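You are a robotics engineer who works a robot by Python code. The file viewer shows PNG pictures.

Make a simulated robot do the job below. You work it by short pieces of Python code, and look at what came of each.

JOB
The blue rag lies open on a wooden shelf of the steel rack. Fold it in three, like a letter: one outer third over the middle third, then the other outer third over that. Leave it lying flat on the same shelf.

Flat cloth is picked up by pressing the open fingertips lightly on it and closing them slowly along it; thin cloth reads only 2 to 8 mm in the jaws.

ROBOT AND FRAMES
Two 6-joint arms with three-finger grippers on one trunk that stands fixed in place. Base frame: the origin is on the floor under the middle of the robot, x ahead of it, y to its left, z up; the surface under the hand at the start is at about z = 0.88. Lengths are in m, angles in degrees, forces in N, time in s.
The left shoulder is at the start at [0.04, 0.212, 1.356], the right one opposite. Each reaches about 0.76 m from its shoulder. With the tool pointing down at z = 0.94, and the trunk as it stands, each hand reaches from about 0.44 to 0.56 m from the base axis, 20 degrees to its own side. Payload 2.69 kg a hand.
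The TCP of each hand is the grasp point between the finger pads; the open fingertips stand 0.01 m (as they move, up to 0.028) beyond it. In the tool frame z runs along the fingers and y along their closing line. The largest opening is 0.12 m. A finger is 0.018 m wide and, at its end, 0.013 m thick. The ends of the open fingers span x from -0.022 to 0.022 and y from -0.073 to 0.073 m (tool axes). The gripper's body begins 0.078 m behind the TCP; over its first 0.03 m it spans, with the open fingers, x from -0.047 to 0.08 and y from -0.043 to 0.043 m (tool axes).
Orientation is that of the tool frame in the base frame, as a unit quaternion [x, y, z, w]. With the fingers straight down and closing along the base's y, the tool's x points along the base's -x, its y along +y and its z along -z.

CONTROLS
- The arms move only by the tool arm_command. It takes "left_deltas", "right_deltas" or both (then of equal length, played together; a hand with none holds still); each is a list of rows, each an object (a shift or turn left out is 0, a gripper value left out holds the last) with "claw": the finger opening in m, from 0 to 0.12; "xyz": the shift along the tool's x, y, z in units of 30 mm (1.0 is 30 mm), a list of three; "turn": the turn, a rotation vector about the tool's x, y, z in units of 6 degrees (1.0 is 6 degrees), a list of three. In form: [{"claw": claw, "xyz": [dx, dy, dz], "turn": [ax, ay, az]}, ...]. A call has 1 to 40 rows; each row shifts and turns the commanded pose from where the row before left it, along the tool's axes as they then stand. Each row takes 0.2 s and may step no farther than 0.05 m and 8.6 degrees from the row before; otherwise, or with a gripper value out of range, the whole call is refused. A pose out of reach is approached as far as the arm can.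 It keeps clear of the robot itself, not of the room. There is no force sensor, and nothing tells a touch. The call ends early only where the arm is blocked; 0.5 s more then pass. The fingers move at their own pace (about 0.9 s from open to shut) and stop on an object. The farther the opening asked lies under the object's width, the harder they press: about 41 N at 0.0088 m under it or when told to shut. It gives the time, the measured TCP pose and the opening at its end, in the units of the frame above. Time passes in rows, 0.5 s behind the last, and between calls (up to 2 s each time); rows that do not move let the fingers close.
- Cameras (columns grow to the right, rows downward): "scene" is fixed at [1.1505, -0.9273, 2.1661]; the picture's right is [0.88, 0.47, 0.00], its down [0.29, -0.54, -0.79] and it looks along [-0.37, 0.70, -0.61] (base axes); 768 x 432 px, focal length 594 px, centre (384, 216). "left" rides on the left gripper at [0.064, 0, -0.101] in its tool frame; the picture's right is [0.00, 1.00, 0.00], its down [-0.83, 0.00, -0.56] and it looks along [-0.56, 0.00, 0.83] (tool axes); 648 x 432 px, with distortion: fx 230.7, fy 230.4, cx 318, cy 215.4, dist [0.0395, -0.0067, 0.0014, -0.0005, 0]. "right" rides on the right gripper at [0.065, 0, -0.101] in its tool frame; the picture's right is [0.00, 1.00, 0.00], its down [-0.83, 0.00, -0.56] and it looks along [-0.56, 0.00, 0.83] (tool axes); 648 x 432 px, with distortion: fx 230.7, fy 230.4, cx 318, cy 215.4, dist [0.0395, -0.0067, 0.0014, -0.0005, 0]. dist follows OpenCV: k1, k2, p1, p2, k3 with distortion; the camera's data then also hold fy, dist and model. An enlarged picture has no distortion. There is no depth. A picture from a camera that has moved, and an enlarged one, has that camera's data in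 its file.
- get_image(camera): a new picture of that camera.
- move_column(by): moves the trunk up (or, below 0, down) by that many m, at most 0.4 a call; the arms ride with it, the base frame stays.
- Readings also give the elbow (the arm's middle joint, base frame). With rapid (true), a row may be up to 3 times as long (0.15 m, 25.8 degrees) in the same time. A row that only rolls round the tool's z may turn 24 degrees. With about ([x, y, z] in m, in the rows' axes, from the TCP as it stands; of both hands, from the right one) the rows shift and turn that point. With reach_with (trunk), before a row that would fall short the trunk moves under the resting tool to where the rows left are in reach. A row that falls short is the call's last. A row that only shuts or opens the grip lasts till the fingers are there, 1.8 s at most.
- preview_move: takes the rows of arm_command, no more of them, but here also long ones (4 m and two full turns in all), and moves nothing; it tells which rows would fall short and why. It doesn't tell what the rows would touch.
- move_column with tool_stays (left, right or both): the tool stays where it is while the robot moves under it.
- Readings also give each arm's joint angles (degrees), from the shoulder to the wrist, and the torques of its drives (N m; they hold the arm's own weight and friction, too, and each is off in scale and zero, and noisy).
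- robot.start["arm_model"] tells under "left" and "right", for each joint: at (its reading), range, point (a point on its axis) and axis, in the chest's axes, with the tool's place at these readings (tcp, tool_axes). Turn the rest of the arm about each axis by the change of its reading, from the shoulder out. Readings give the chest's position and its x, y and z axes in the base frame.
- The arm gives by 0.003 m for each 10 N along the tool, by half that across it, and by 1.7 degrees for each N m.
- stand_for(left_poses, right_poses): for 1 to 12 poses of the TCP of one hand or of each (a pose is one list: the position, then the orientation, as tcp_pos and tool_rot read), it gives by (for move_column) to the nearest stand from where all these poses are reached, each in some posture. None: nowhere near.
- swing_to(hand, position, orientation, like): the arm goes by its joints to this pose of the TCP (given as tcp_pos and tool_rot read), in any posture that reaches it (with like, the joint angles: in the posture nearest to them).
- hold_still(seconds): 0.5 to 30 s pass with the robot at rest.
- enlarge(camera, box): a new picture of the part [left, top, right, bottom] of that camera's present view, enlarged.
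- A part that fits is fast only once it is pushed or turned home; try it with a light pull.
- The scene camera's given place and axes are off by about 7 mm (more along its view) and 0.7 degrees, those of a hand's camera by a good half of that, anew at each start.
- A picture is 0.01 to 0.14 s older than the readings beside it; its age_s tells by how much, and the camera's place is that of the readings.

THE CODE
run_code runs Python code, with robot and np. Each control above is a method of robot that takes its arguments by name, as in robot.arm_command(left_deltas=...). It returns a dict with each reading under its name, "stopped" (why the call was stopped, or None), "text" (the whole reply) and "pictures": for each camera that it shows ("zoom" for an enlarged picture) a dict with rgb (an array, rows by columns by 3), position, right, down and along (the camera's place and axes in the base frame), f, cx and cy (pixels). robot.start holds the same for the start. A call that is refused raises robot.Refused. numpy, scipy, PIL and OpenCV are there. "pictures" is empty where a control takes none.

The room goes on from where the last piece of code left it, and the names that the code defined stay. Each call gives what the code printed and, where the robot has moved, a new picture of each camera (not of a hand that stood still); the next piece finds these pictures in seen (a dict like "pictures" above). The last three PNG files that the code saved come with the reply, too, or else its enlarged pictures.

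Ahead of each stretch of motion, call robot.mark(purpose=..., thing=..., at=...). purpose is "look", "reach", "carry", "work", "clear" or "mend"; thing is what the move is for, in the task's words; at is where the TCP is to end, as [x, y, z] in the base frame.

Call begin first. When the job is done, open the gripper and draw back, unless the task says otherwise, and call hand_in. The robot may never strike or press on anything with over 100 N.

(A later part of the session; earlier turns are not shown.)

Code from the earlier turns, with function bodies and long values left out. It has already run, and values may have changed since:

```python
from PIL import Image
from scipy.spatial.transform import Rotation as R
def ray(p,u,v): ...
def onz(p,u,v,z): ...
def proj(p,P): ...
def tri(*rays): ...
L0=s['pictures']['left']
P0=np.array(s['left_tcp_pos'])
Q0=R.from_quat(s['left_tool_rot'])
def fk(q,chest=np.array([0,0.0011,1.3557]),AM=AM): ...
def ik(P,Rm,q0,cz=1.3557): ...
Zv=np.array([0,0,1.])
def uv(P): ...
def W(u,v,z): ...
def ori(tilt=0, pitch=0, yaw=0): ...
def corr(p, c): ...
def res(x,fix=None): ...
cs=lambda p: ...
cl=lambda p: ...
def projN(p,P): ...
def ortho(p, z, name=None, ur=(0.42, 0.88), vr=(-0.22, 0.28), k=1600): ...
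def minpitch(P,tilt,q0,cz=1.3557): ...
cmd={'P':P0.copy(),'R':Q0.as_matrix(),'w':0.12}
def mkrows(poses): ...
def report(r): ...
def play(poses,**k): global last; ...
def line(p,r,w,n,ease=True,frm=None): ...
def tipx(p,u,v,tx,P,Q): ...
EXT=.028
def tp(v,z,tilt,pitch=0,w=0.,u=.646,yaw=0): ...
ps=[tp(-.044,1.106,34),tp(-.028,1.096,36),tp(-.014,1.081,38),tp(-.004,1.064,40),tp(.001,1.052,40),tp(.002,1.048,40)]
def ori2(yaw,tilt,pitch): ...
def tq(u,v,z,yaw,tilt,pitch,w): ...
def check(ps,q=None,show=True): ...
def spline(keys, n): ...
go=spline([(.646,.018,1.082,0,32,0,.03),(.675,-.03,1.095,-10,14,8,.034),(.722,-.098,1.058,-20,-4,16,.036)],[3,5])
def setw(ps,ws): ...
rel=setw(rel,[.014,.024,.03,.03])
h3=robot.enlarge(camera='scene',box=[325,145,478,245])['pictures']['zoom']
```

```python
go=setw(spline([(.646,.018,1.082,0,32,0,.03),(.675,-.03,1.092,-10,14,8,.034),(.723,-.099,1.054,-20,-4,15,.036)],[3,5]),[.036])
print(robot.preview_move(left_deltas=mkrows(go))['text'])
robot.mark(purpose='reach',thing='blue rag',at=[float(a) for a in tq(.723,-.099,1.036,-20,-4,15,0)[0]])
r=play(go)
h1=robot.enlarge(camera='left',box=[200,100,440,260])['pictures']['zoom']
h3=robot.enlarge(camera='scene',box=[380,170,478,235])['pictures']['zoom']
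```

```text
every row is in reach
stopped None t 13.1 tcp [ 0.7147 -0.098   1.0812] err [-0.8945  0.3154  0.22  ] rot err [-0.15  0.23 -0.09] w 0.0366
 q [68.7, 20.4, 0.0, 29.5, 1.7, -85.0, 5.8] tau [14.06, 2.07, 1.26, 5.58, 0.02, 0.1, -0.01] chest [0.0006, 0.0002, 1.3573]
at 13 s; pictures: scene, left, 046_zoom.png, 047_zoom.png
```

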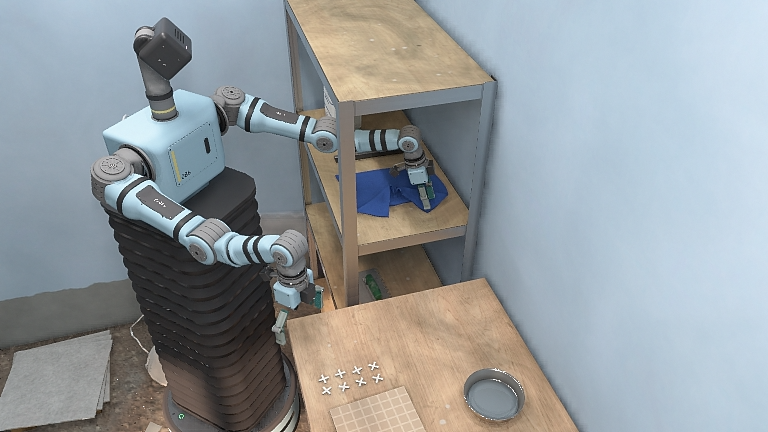

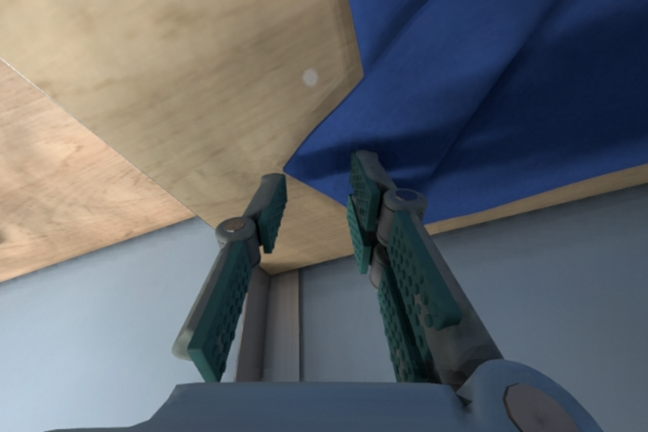

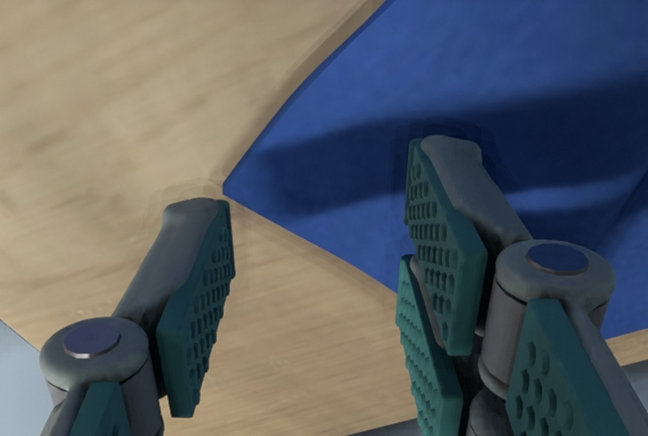

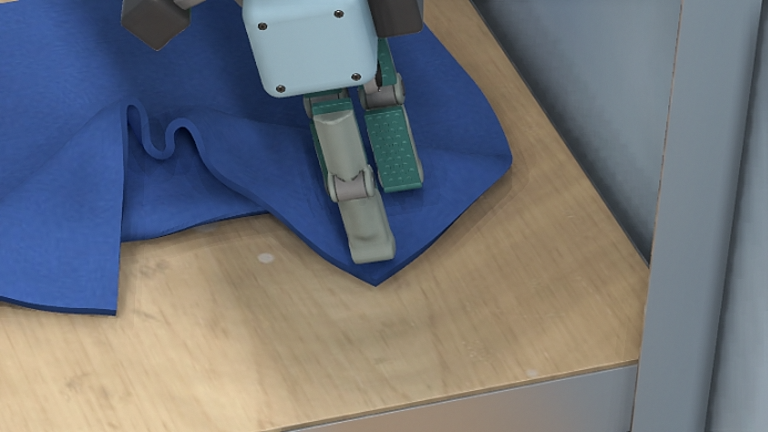

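```python
def ext(w):
    h=w/2-.009;return .028-(.081-np.sqrt(.081**2-h*h))
def tipsof(pose):
    p,r,w=pose;e=ext(w)
    return {n:uv(p+r@np.array([x,sg*w/2,e])).round(4) for n,x,sg in [('th_f',.009,-1),('th_b',-.009,-1),('f1_f',.022,1),('f1_b',.004,1),('f2_b',-.022,1)]}
def meas():return np.array(last['left_tcp_pos']),R.from_quat(last['left_tool_rot']).as_matrix(),last['left_width']
P,e=tri(ray(cl(h1),224,186),ray(cs(h3),376,281));print(uv(P),e,uv(onz(cl(h1),224,186,1.035)))
print(tipsof(meas()))
for a in [(290,100),(385,3),(395,292)]:print(uv(onz(cl(h1),*a,1.038)))
print(tipsof(tq(.727,-.093,1.036,-20,-4,15,.036)))
```

```text
[ 0.7158 -0.1183  1.0338] [np.float64(0.000319924350074472), np.float64(0.00031992435007460713)] [ 0.7154 -0.1179  1.035 ]
{'th_f': array([ 0.7076, -0.1126,  1.0511]), 'th_b': array([ 0.7238, -0.1188,  1.0557]), 'f1_f': array([ 0.7082, -0.0738,  1.0504]), 'f1_b': array([ 0.7245, -0.08  ,  1.055 ]), 'f2_b': array([ 0.748 , -0.089 ,  1.0616])}
[ 0.6993 -0.0947  1.038 ]
[ 0.6879 -0.0711  1.038 ]
[ 0.7645 -0.0896  1.038 ]
{'th_f': array([ 0.7126, -0.1067,  1.0329]), 'th_b': array([ 0.7288, -0.113 ,  1.0376]), 'f1_f': array([ 0.7132, -0.0685,  1.0321]), 'f1_b': array([ 0.7294, -0.0747,  1.0367]), 'f2_b': array([ 0.7528, -0.0838,  1.0434])}
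at 13 s; pictures: none, as the robot has not moved
```

```python
def pinch(u,v,z,yaw,tilt,pitch,w0,keep=1,tilt1=None,nd=4):
    # keep=+1: the two fingers stay put, -1: the thumb stays put
    p0=tq(u,v,z,yaw,tilt,pitch,w0)
    down=setw(line(p0[0],p0[1],w0,nd),[w0])
    ws=list(np.arange(w0-.005,.0055,-.005))+[0.]
    d=np.array([-np.sin(np.radians(yaw)),np.cos(np.radians(yaw))]);cl_=[]
    for i,w in enumerate(ws):
        a=keep*min(w0-w,w0-.008)/2;t=tilt if tilt1 is None else tilt+(tilt1-tilt)*(i+1)/len(ws)
        cl_.append(tq(u+d[0]*a,v+d[1]*a,z,yaw,t,pitch,w))
    return down,cl_+[cl_[-1]]
down,clo=pinch(.7272,-.0975,1.0355,-20,-5,15,.032)
print(tipsof(down[-1]),tipsof(clo[-1]))
print(robot.preview_move(left_deltas=mkrows(down+clo))['text'])
r=play(down+clo)
h1=robot.enlarge(camera='left',box=[200,100,440,260])['pictures']['zoom']
h3=robot.enlarge(camera='scene',box=[380,170,478,235])['pictures']['zoom']
```

```text
{'th_f': array([ 0.7136, -0.1093,  1.0321]), 'th_b': array([ 0.7298, -0.1156,  1.0367]), 'f1_f': array([ 0.7128, -0.0748,  1.0315]), 'f1_b': array([ 0.729 , -0.0811,  1.0362]), 'f2_b': array([ 0.7524, -0.0903,  1.0429])} {'th_f': array([ 0.7231, -0.0831,  1.0337]), 'th_b': array([ 0.7393, -0.0894,  1.0383]), 'f1_f': array([ 0.7114, -0.0785,  1.0303]), 'f1_b': array([ 0.7276, -0.0848,  1.035 ]), 'f2_b': array([ 0.751 , -0.094 ,  1.0417])}
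every row is in reach
stopped None t 16.1 tcp [ 0.7216 -0.0841  1.0637] err [-2.065   1.8561  1.257 ] rot err [ 0.08 -0.05 -0.15] w 0.0
 q [70.1, 21.3, 0.0, 21.9, 1.1, -78.7, 4.4] tau [13.83, 1.9, 1.26, 5.79, 0.05, 0.19, 0.05] chest [0.0004, -0.0012, 1.3556]
at 16 s; pictures: scene, left, 051_zoom.png, 052_zoom.png
```

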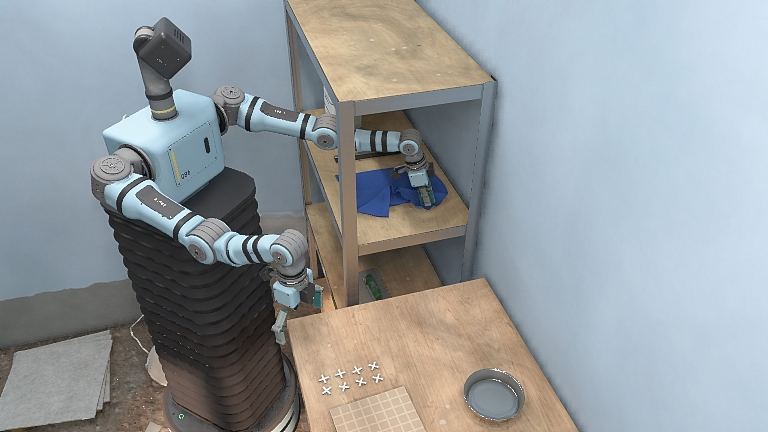

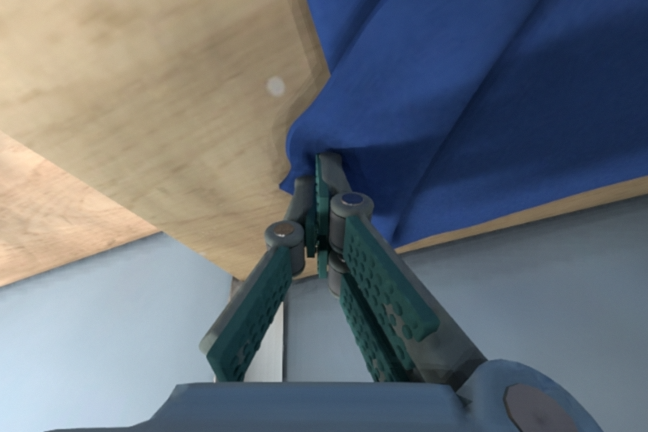

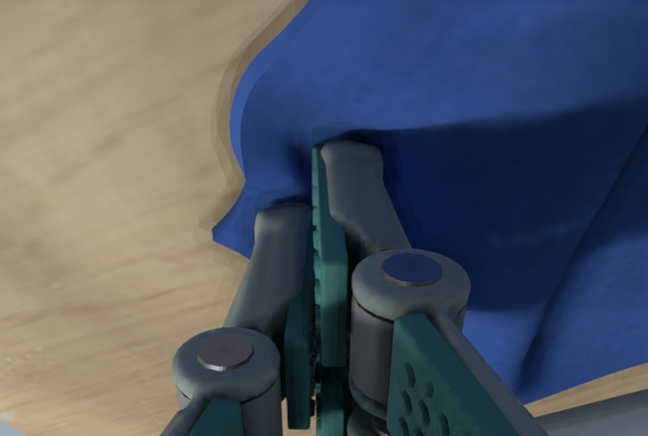

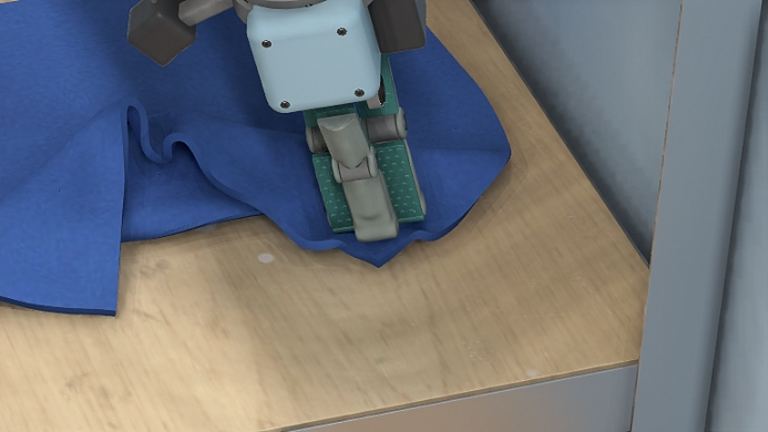

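```python
ps=setw(spline([(.7313,-.0862,1.0355,-20,-5,15,0),(.727,-.090,1.052,-30,-7,14,0),(.718,-.098,1.056,-55,-11,11,0)],[2,4]),[0,.015,.03,.04])
check(ps)
print(robot.preview_move(left_deltas=mkrows(ps))['text'])
robot.mark(purpose='mend',thing='blue rag',at=[float(a) for a in tq(.718,-.098,1.035,-55,-11,11,0)[0]])
r=play(ps)
h1=robot.enlarge(camera='left',box=[200,100,440,260])['pictures']['zoom']
h3=robot.enlarge(camera='scene',box=[380,170,478,235])['pictures']['zoom']
```

```text
[ 0.729 -0.088  1.046] [ 71.  21.   0.  22.   1. -80.  -0.] 0.0 el [0.442 0.013 1.294] wr [ 0.662 -0.085  1.285]
[ 0.727 -0.09   1.052] [ 70.  21.   0.  26.   1. -83.  -6.] 0.0 el [0.441 0.014 1.288] wr [ 0.66  -0.085  1.291]
[ 0.725 -0.092  1.054] [ 69.  21.   0.  29.   2. -84. -11.] 0.0 el [0.44  0.015 1.283] wr [ 0.659 -0.086  1.293]
[ 0.723 -0.094  1.055] [ 68.  21.   0.  31.   3. -86. -17.] 0.0 el [0.44  0.016 1.278] wr [ 0.657 -0.086  1.294]
[ 0.72  -0.096  1.056] [ 67.  21.   0.  34.   4. -87. -23.] 0.0 el [0.439 0.017 1.274] wr [ 0.655 -0.086  1.295]
[ 0.718 -0.098  1.056] [ 66.  21.   0.  36.   4. -88. -30.] 0.0 el [0.438 0.018 1.269] wr [ 0.653 -0.086  1.295]
every row is in reach
stopped None t 17.7 tcp [ 0.7111 -0.094   1.0842] err [0.497  2.6407 1.2194] rot err [-0.09 -0.15  0.29] w 0.0402
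 q [64.9, 21.5, 0.0, 37.6, 5.0, -88.8, -29.9] tau [15.04, 2.69, 1.3, 5.5, 0.17, 0.31, -0.05] chest [0.0007, -0.001, 1.3556]
at 18 s; pictures: scene, left, 056_zoom.png, 057_zoom.png
```

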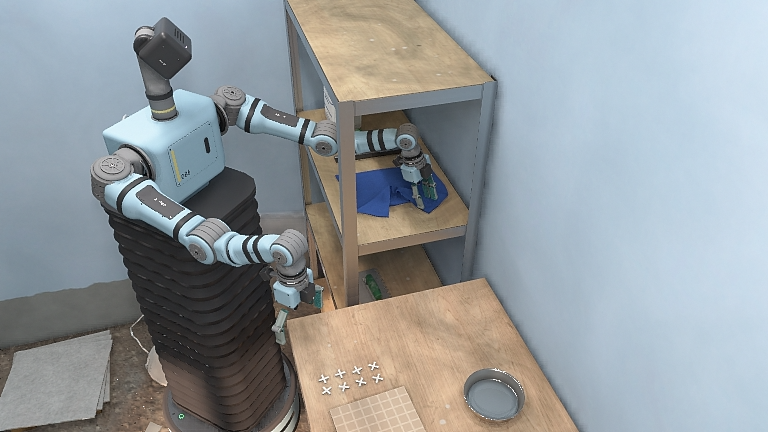

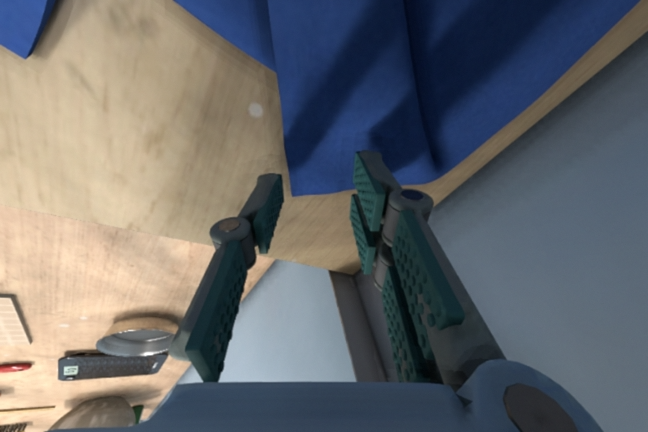

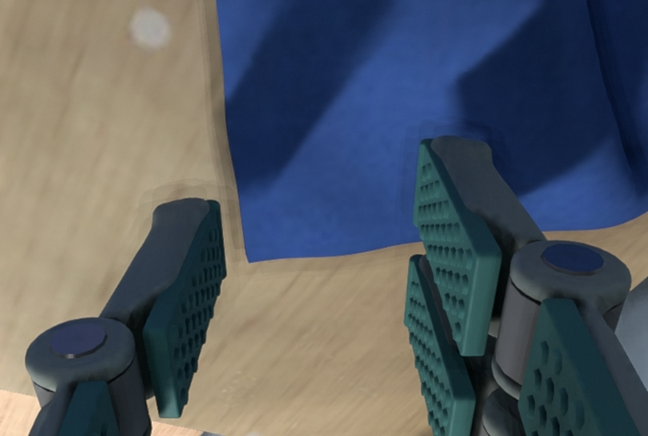

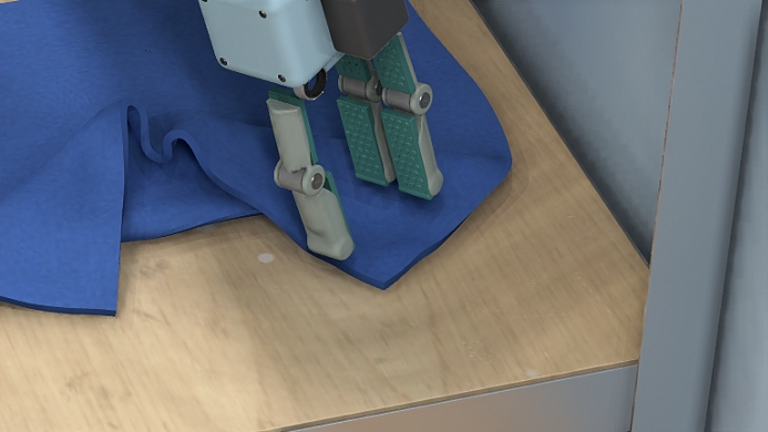

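```python
M0=np.c_[L0['right'],L0['down'],L0['along']];RC=Q0.as_matrix().T@M0;TC=Q0.inv().apply(L0['position']-P0)
def tcpfrom(p):
    M=np.c_[p['right'],p['down'],p['along']];Rt=M@RC.T;return p['position']-Rt@TC,Rt
print('tcp by picture',uv(tcpfrom(h1)[0]),uv(tcpfrom(seen['left'])[0]),'cmd',uv(cmd['P']))
P,e=tri(ray(cl(h1),248,262),ray(cs(h3),385,284));print('corner',uv(P),e)
for a in [(237,190),(226,120),(216,2),(340,254),(420,243)]:print(uv(onz(cl(h1),*a,1.036)))
print(tipsof(meas()))
print(tipsof(tq(.718,-.098,1.035,-55,-11,11,.04)))
print(last['text'])
```

```text
tcp by picture [ 0.7114 -0.0959  1.0844] [ 0.7114 -0.0959  1.0844] cmd [ 0.7106 -0.0966  1.083 ]
corner [ 0.7187 -0.1233  1.0353] [np.float64(0.0006229296047931943), np.float64(0.0006229296047931194)]
[ 0.7058 -0.1051  1.036 ]
[ 0.695  -0.0908  1.036 ]
[ 0.682  -0.0707  1.036 ]
[ 0.7399 -0.11    1.036 ]
[ 0.758 -0.097  1.036]
{'th_f': array([ 0.6974, -0.0991,  1.0524]), 'th_b': array([ 0.7069, -0.114 ,  1.0558]), 'f1_f': array([ 0.7229, -0.0659,  1.0577]), 'f1_b': array([ 0.7325, -0.0808,  1.0611]), 'f2_b': array([ 0.7462, -0.1023,  1.066 ])}
{'th_f': array([ 0.6969, -0.1018,  1.0302]), 'th_b': array([ 0.7065, -0.1166,  1.0336]), 'f1_f': array([ 0.7222, -0.0686,  1.0354]), 'f1_b': array([ 0.7318, -0.0834,  1.0388]), 'f2_b': array([ 0.7456, -0.1049,  1.0437])}
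time_s: 17.7
left_tcp_pos: [0.5746, 0.4294, 1.0842]
left_tool_rot: [0.104, 0.985, 0.087, 0.105]
left_width: 0.0402
left_joint angles: [64.9, 21.5, 0.0, 37.6, 5.0, -88.8, -29.9]
left_joint torques: [15.04, 2.69, 1.3, 5.5, 0.17, 0.31, -0.05]
left_elbow: [0.2988, 0.3225, 1.2665]
right_tcp_pos: [0.5524, -0.2119, 1.1365]
right_tool_rot: [0.0, 1.0, -0.001, -0.001]
right_width: 0.12
right_joint angles: [69.8, 0.0, 0.0, 45.3, 0.0, -115.2, 0.0]
right_joint torques: [21.2, 0.44, -1.05, 7.83, -0.07, 0.11, -0.28]
right_elbow: [0.3249, -0.2107, 1.2838]
left joints allow a turn about the tool's z of: [140.0, -200.0]
trunk travel left (down, up): [-0.483, 0.015]
chest position: [0.0007, -0.001, 1.3556]
chest axes: [[1.0, 0.0, -0.0002], [0.0, 1.0, -0.0001], [0.0002, 0.0001, 1.0]]
at 18 s; pictures: none, as the robot has not moved
```

```python
down,clo=pinch(.7218,-.1014,1.0325,-55,-9,12,.04,keep=.6,tilt1=-12)
for p in [down[-1],clo[3],clo[5]]:print(tipsof(p))
check([down[-1],clo[-1]])
print(robot.preview_move(left_deltas=mkrows(down+clo))['text'])
r=play(down+clo)
h1=robot.enlarge(camera='left',box=[200,100,440,260])['pictures']['zoom']
h3=robot.enlarge(camera='scene',box=[380,170,478,235])['pictures']['zoom']
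```

```text
{'th_f': array([ 0.7006, -0.1053,  1.0282]), 'th_b': array([ 0.7102, -0.12  ,  1.0319]), 'f1_f': array([ 0.726 , -0.072 ,  1.0318]), 'f1_b': array([ 0.7357, -0.0867,  1.0355]), 'f2_b': array([ 0.7496, -0.108 ,  1.0409])}
{'th_f': array([ 0.7139, -0.0962,  1.0288]), 'th_b': array([ 0.7234, -0.111 ,  1.0325]), 'f1_f': array([ 0.7231, -0.0742,  1.0299]), 'f1_b': array([ 0.7326, -0.089 ,  1.0335]), 'f2_b': array([ 0.7464, -0.1104,  1.0389])}
{'th_f': array([ 0.7204, -0.0916,  1.0298]), 'th_b': array([ 0.7299, -0.1065,  1.0334]), 'f1_f': array([ 0.7216, -0.0753,  1.0291]), 'f1_b': array([ 0.731 , -0.0901,  1.0328]), 'f2_b': array([ 0.7447, -0.1116,  1.0381])}
[ 0.722 -0.101  1.032] [ 69.  21.   0.  23.   6. -79. -31.] 0.0 el [0.441 0.016 1.284] wr [ 0.661 -0.081  1.272]
[ 0.73  -0.096  1.032] [ 68.  21.   0.  26.   4. -78. -31.] 0.0 el [0.44  0.016 1.278] wr [ 0.659 -0.083  1.27 ]
every row is in reach
stopped None t 20.3 tcp [ 0.7191 -0.0934  1.0613] err [-2.54    0.9927  2.0104] rot err [0.01 0.13 0.11] w 0.0047
 q [67.2, 21.3, 0.0, 27.2, 3.8, -79.6, -30.8] tau [12.83, 1.58, 1.61, 4.08, 0.26, -0.07, -0.03] chest [0.0, -0.0014, 1.3556]
at 20 s; pictures: scene, left, 061_zoom.png, 062_zoom.png
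```

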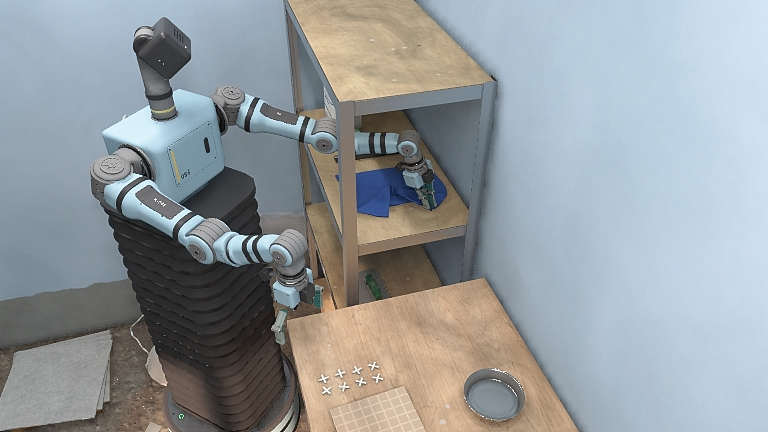

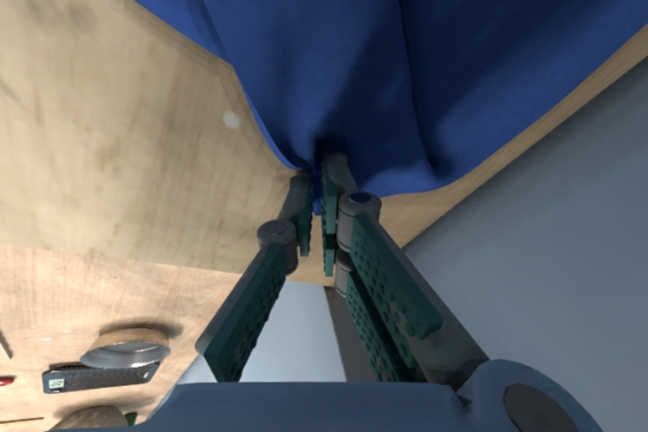

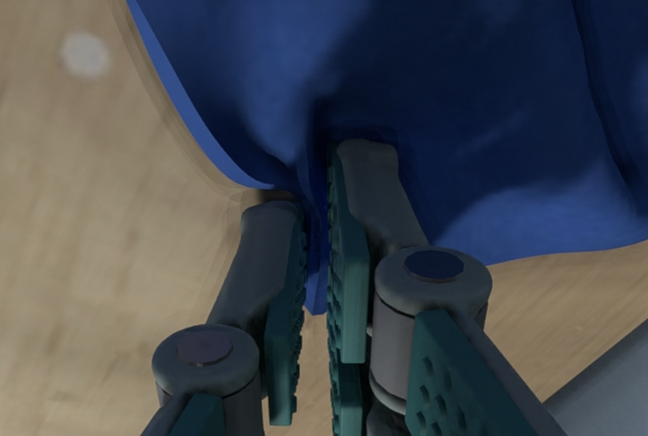

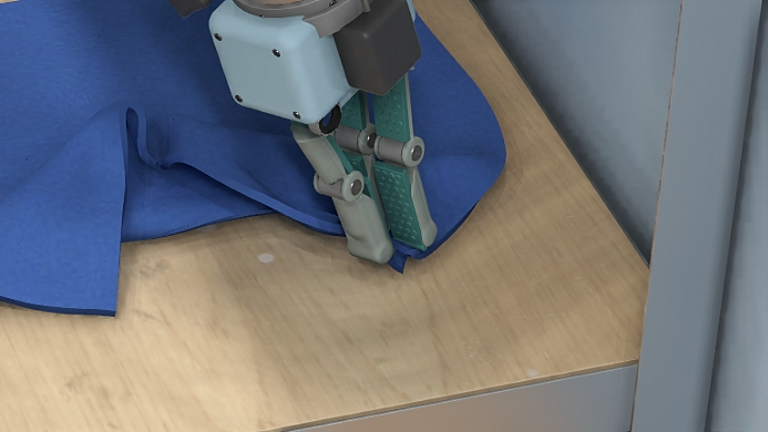

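```python
c=uv(cmd['P']+EXT*cmd['R'][:,2]);print(c)
ps=spline([(c[0],c[1],c[2],-55,-12,12,0),(.735,-.086,1.068,-45,-8,15,0),(.757,-.05,1.098,-28,3,20,0),(.785,-.008,1.088,-12,17,24,0),(.799,.015,1.054,-4,26,26,0)],[3,3,3,4])
check(ps);print(tipsof((ps[-1][0],ps[-1][1],.005)))
print(robot.preview_move(left_deltas=mkrows(ps))['text'])
robot.mark(purpose='work',thing='blue rag',at=[float(a) for a in ps[-1][0]])
r=play(ps)
h1=robot.enlarge(camera='left',box=[140,20,500,260])['pictures']['zoom']
h3=robot.enlarge(camera='scene',box=[325,145,478,245])['pictures']['zoom']
```

```text
[ 0.7297 -0.0959  1.0325]
[ 0.73  -0.094  1.045] [ 67.  22.   0.  29.   4. -82. -28.] 0.0 el [0.44  0.019 1.276] wr [ 0.659 -0.08   1.282]
[ 0.732 -0.091  1.057] [ 68.  23.   0.  31.   5. -84. -26.] 0.0 el [0.443 0.023 1.279] wr [ 0.662 -0.073  1.294]
[ 0.735 -0.086  1.068] [ 68.  24.   0.  33.   7. -85. -22.] 0.0 el [0.445 0.029 1.282] wr [ 0.666 -0.064  1.306]
[ 0.74  -0.077  1.081] [ 69.  26.   0.  33.  10. -87. -18.] 0.0 el [0.45  0.038 1.287] wr [ 0.672 -0.048  1.318]
[ 0.748 -0.064  1.093] [ 70.  29.   0.  33.  13. -87. -14.] 0.0 el [0.455 0.051 1.293] wr [ 0.681 -0.025  1.328]
[ 0.757 -0.05   1.098] [ 70.  32.   0.  33.  18. -86. -10.] 0.0 el [0.459 0.065 1.295] wr [0.688 0.001 1.331]
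[ 0.767 -0.035  1.096] [ 69.  35.   0.  32.  23. -83.  -6.] 0.0 el [0.462 0.081 1.294] wr [0.694 0.028 1.325]
[ 0.777 -0.02   1.093] [ 67.  38.   0.  31.  28. -80.  -2.] 0.0 el [0.463 0.098 1.291] wr [0.699 0.056 1.316]
[ 0.785 -0.008  1.088] [ 65.  40.   0.  31.  33. -77.   1.] 0.0 el [0.463 0.112 1.285] wr [0.7   0.078 1.305]
[0.79  0.    1.082] [ 62.  42.   0.  32.  37. -75.   3.] 0.0 el [0.461 0.121 1.279] wr [0.7   0.093 1.294]
[0.795 0.007 1.074] [ 60.  43.   0.  32.  41. -72.   5.] 0.0 el [0.46  0.13  1.273] wr [0.699 0.105 1.282]
[0.798 0.012 1.065] [ 58.  44.   0.  31.  44. -69.   5.] 0.0 el [0.458 0.135 1.268] wr [0.698 0.114 1.268]
[0.799 0.015 1.054] [ 58.  44.   0.  28.  46. -66.   4.] 0.0 el [0.458 0.136 1.267] wr [0.697 0.12  1.255]
{'th_f': array([0.7905, 0.0117, 1.0518]), 'th_b': array([0.8069, 0.014 , 1.0589]), 'f1_f': array([0.779 , 0.0145, 1.0444]), 'f1_b': array([0.7954, 0.0168, 1.0515]), 'f2_b': array([0.8191, 0.0202, 1.0618])}
every row is in reach
stopped None t 23.3 tcp [0.7882 0.0285 1.0781] err [0.6802 1.6499 1.4807] rot err [-0.32  0.18  0.14] w 0.0042
 q [58.0, 44.4, 0.0, 27.7, 45.9, -66.3, 3.5] tau [10.97, 5.45, 1.63, 5.66, 0.69, 0.53, 0.09] chest [0.0009, -0.0008, 1.3556]
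at 23 s; pictures: scene, left, 066_zoom.png, 067_zoom.png
```

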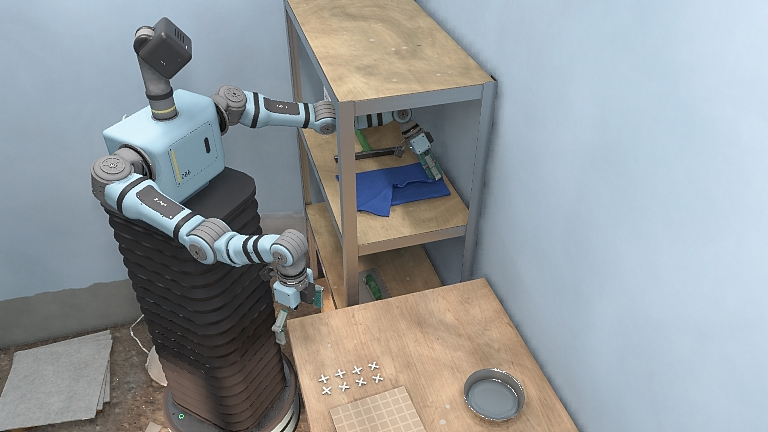

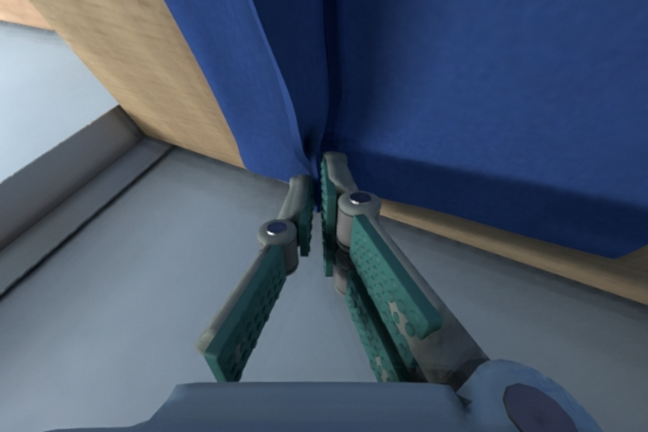

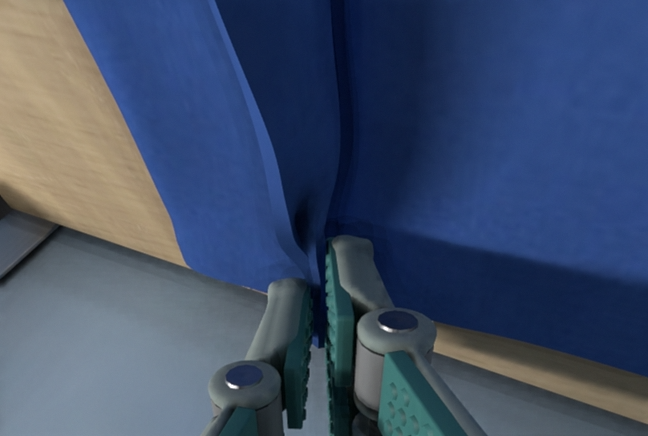

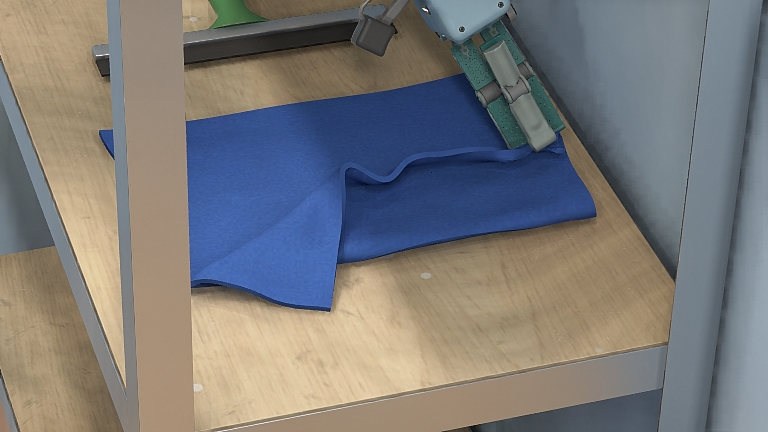

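```python
ortho(cs(h3),1.038,'o1.png')
h4=robot.enlarge(camera='scene',box=[380,155,460,200])['pictures']['zoom']
Image.fromarray(h4['rgb']).resize((1280,720),Image.LANCZOS).save('b.png')
print('fold',[uv(onz(cs(h3),a,b,1.036)) for a,b in [(345,261),(450,237),(596,212)]])
```

```text
fold [array([ 0.6192, -0.0579,  1.036 ]), array([ 0.702, -0.051,  1.036]), array([ 0.8169, -0.0511,  1.036 ])]
at 23 s; pictures: o1.png, b.png
```

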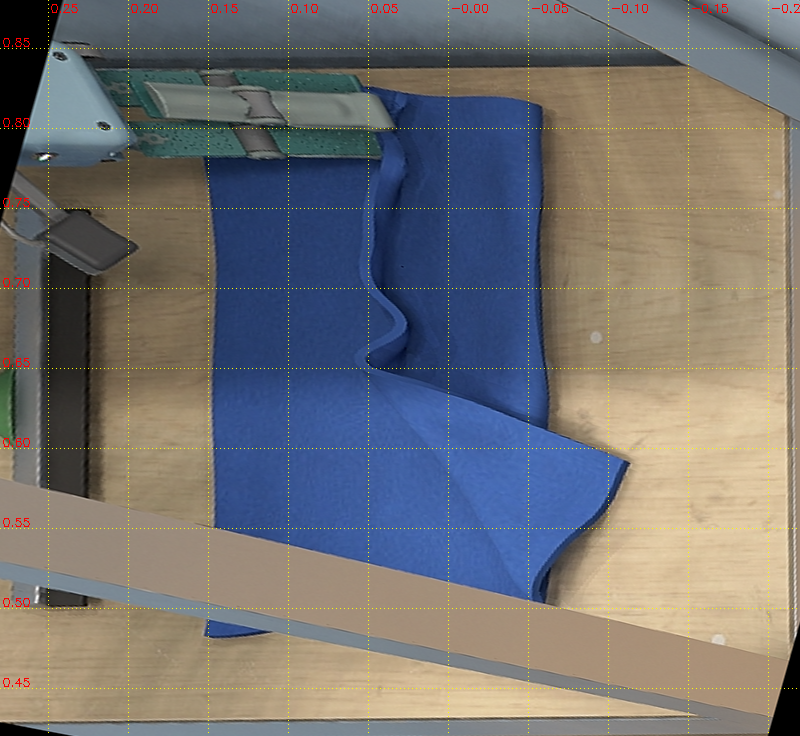

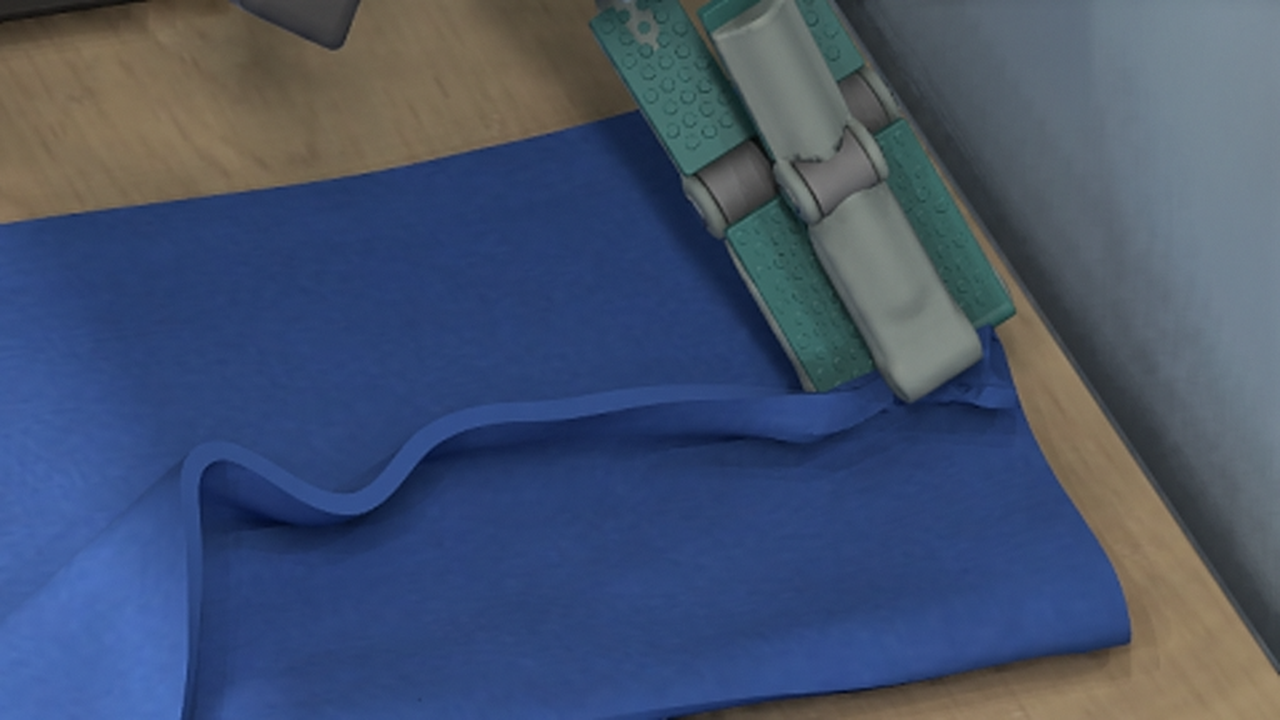

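```python
ps=spline([(.799,.015,1.054,-4,26,26,0),(.798,.005,1.064,-4,12,26,0),(.797,-.001,1.052,-4,0,26,0)],[3,3])
check(ps);print(tipsof((ps[-1][0],ps[-1][1],.005)))
print(robot.preview_move(left_deltas=mkrows(ps))['text'])
robot.mark(purpose='work',thing='blue rag',at=[float(a) for a in ps[-1][0]])
r=play(ps)
h3=robot.enlarge(camera='scene',box=[325,145,478,245])['pictures']['zoom']
ortho(cs(h3),1.038,'o1.png')
h4=robot.enlarge(camera='scene',box=[380,155,460,200])['pictures']['zoom']
Image.fromarray(h4['rgb']).resize((1280,720),Image.LANCZOS).save('b.png')
```

```text
[0.799 0.011 1.06 ] [ 58.  42.   0.  32.  39. -69.   8.] 0.0 el [0.457 0.128 1.264] wr [0.696 0.099 1.268]
[0.798 0.008 1.063] [ 59.  40.   0.  34.  32. -71.  10.] 0.0 el [0.457 0.117 1.265] wr [0.694 0.078 1.277]
[0.798 0.005 1.064] [ 61.  38.   0.  34.  25. -72.  11.] 0.0 el [0.457 0.105 1.267] wr [0.693 0.059 1.282]
[0.798 0.003 1.063] [ 62.  36.   0.  33.  19. -73.  12.] 0.0 el [0.457 0.093 1.27 ] wr [0.691 0.04  1.284]
[0.797 0.001 1.059] [ 64.  34.   0.  31.  13. -72.  12.] 0.0 el [0.456 0.08  1.274] wr [0.69  0.023 1.281]
[ 0.797 -0.001  1.052] [ 66.  32.   0.  26.   7. -70.  13.] 0.0 el [0.456 0.068 1.28 ] wr [0.688 0.007 1.275]
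{'th_f': array([ 0.7886, -0.0029,  1.0483]), 'th_b': array([ 0.8048, -0.0041,  1.0562]), 'f1_f': array([0.7773, 0.0029, 1.0426]), 'f1_b': array([0.7935, 0.0018, 1.0505]), 'f2_b': array([0.8168, 0.0001, 1.0619])}
every row is in reach
stopped None t 24.9 tcp [0.7837 0.0003 1.0774] err [-1.0144  0.4557  0.2338] rot err [ 0.23 -0.04  0.14] w 0.0038
 q [65.3, 31.9, 0.0, 27.8, 7.4, -70.8, 12.7] tau [12.63, 3.0, 1.21, 6.31, -0.23, 0.42, -0.07] chest [0.0012, -0.0001, 1.3559]
at 25 s; pictures: scene, left, o1.png, b.png
```

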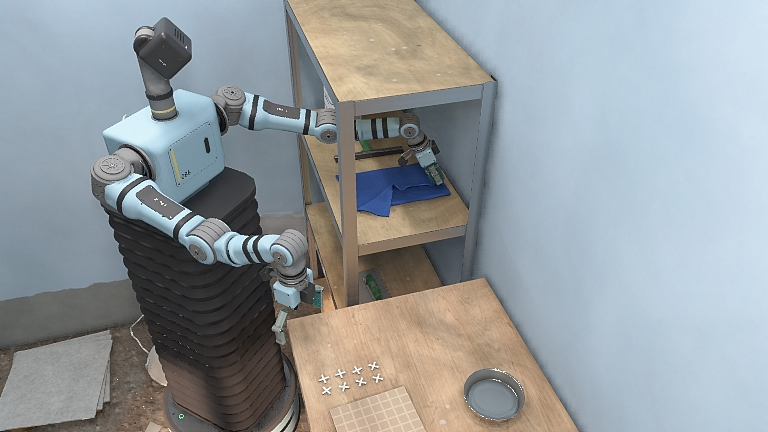

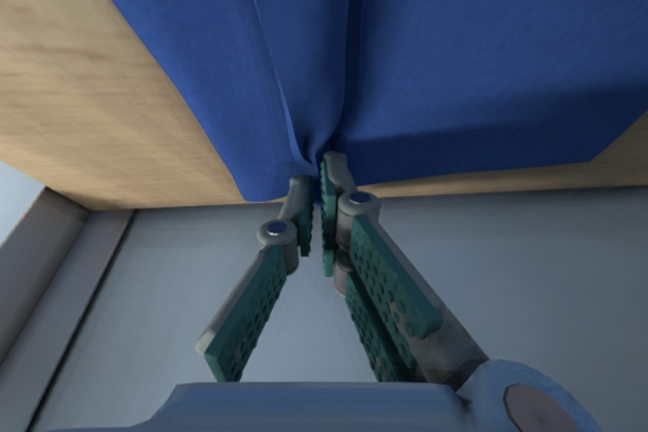

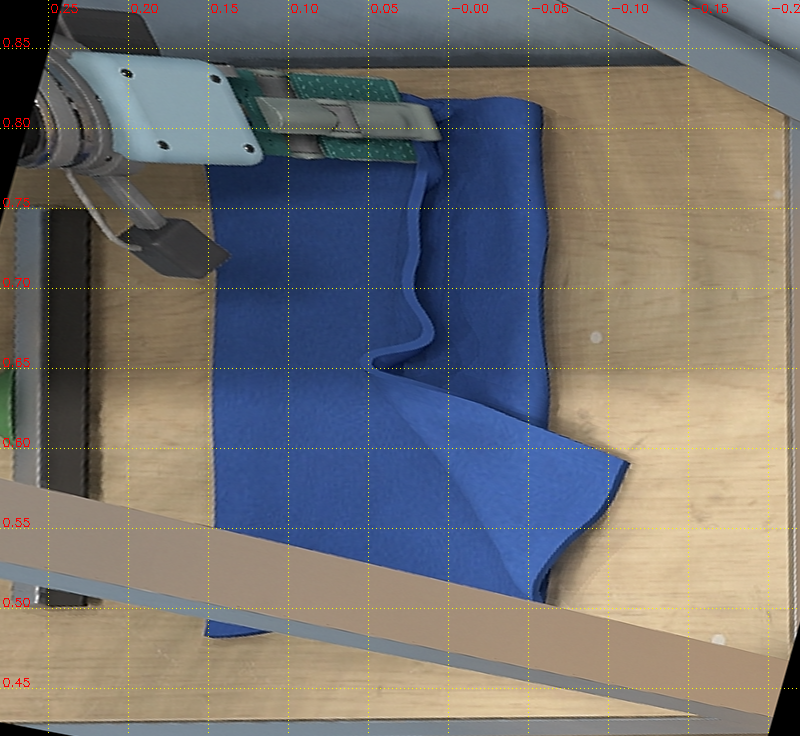

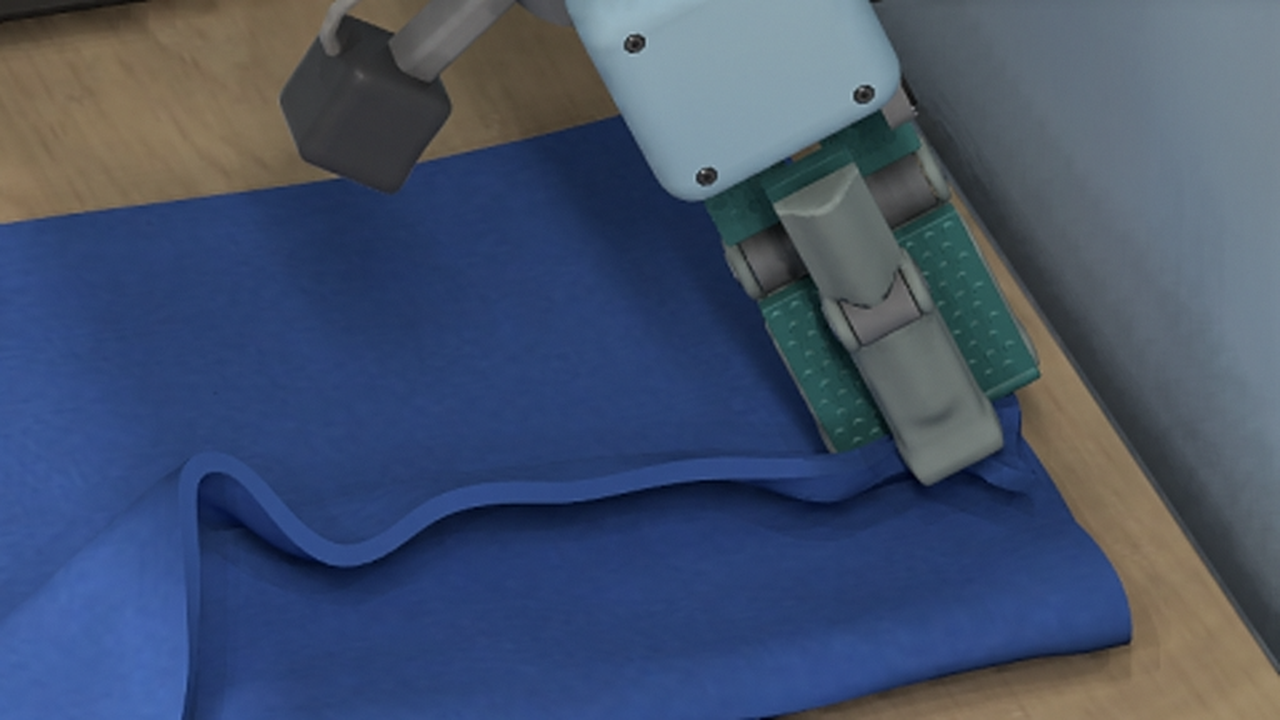

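```python
ps=spline([(.797,-.001,1.052,-4,0,26,0),(.794,.003,1.052,-4,-6,27,0),(.792,.06,1.054,-4,-6,27,0),(.775,.085,1.08,-4,-2,24,0)],[2,5,3])
ps=setw(ps,[.018,.034])
check(ps);print(tipsof(ps[1]),tipsof(ps[6]))
print(robot.preview_move(left_deltas=mkrows(ps))['text'])
robot.mark(purpose='clear',thing='blue rag',at=[float(a) for a in ps[-1][0]])
r=play(ps)
def look(z=1.038):
    global h3,h4
    h3=robot.enlarge(camera='scene',box=[325,145,478,245])['pictures']['zoom']
    ortho(cs(h3),z,'o1.png')
    h4=robot.enlarge(camera='scene',box=[345,152,465,220])['pictures']['zoom']
    Image.fromarray(h4['rgb']).resize((h4['rgb'].shape[1]*2,h4['rgb'].shape[0]*2),Image.LANCZOS).save('b.png')
look()
```

```text
[0.795 0.    1.052] [ 65.  30.   0.  29.   2. -72.  14.] 0.0 el [0.453 0.061 1.273] wr [ 0.683 -0.007  1.273]
[0.794 0.003 1.052] [ 64.  30.   0.  31.   0. -73.  15.] 0.0 el [0.451 0.06  1.268] wr [ 0.68  -0.012  1.272]
[0.793 0.009 1.052] [ 62.  30.   0.  33.   1. -74.  14.] 0.0 el [0.45  0.066 1.262] wr [ 0.679 -0.006  1.272]
[0.793 0.021 1.052] [ 60.  32.   0.  37.   3. -76.  14.] 0.0 el [0.45  0.076 1.256] wr [0.679 0.005 1.272]
[0.793 0.035 1.053] [ 58.  34.   0.  40.   6. -77.  13.] 0.0 el [0.449 0.087 1.25 ] wr [0.679 0.019 1.273]
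[0.793 0.048 1.053] [ 56.  36.   0.  43.   8. -78.  13.] 0.0 el [0.449 0.099 1.245] wr [0.679 0.033 1.273]
[0.792 0.06  1.054] [ 54.  37.   0.  45.  10. -79.  12.] 0.0 el [0.448 0.108 1.242] wr [0.678 0.045 1.274]
[0.789 0.069 1.058] [ 53.  39.   0.  47.  12. -81.  12.] 0.0 el [0.448 0.119 1.241] wr [0.677 0.056 1.28 ]
[0.783 0.077 1.068] [ 52.  41.   0.  51.  16. -84.  12.] 0.0 el [0.448 0.131 1.242] wr [0.675 0.07  1.292]
[0.775 0.085 1.08 ] [ 51.  44.   0.  54.  20. -88.  12.] 0.0 el [0.449 0.144 1.245] wr [0.674 0.084 1.307]
{'th_f': array([ 0.7847, -0.0129,  1.0465]), 'th_b': array([ 0.8006, -0.0149,  1.0546]), 'f1_f': array([0.7755, 0.0223, 1.0442]), 'f1_b': array([0.7915, 0.0203, 1.0523]), 'f2_b': array([0.8145, 0.0174, 1.0641])} {'th_f': array([0.7827, 0.0441, 1.0485]), 'th_b': array([0.7986, 0.0421, 1.0566]), 'f1_f': array([0.7735, 0.0793, 1.0462]), 'f1_b': array([0.7895, 0.0773, 1.0543]), 'f2_b': array([0.8125, 0.0744, 1.0661])}
every row is in reach
stopped None t 27.5 tcp [0.7617 0.0851 1.1057] err [-1.8745  0.21    0.1363] rot err [ 0.03 -0.21  0.03] w 0.0337
 q [50.0, 44.4, 0.0, 54.9, 21.2, -88.2, 12.8] tau [11.46, 6.77, 1.66, 5.44, -0.15, 0.48, 0.0] chest [0.0002, 0.0, 1.3557]
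at 27 s; pictures: scene, left, o1.png, b.png
```

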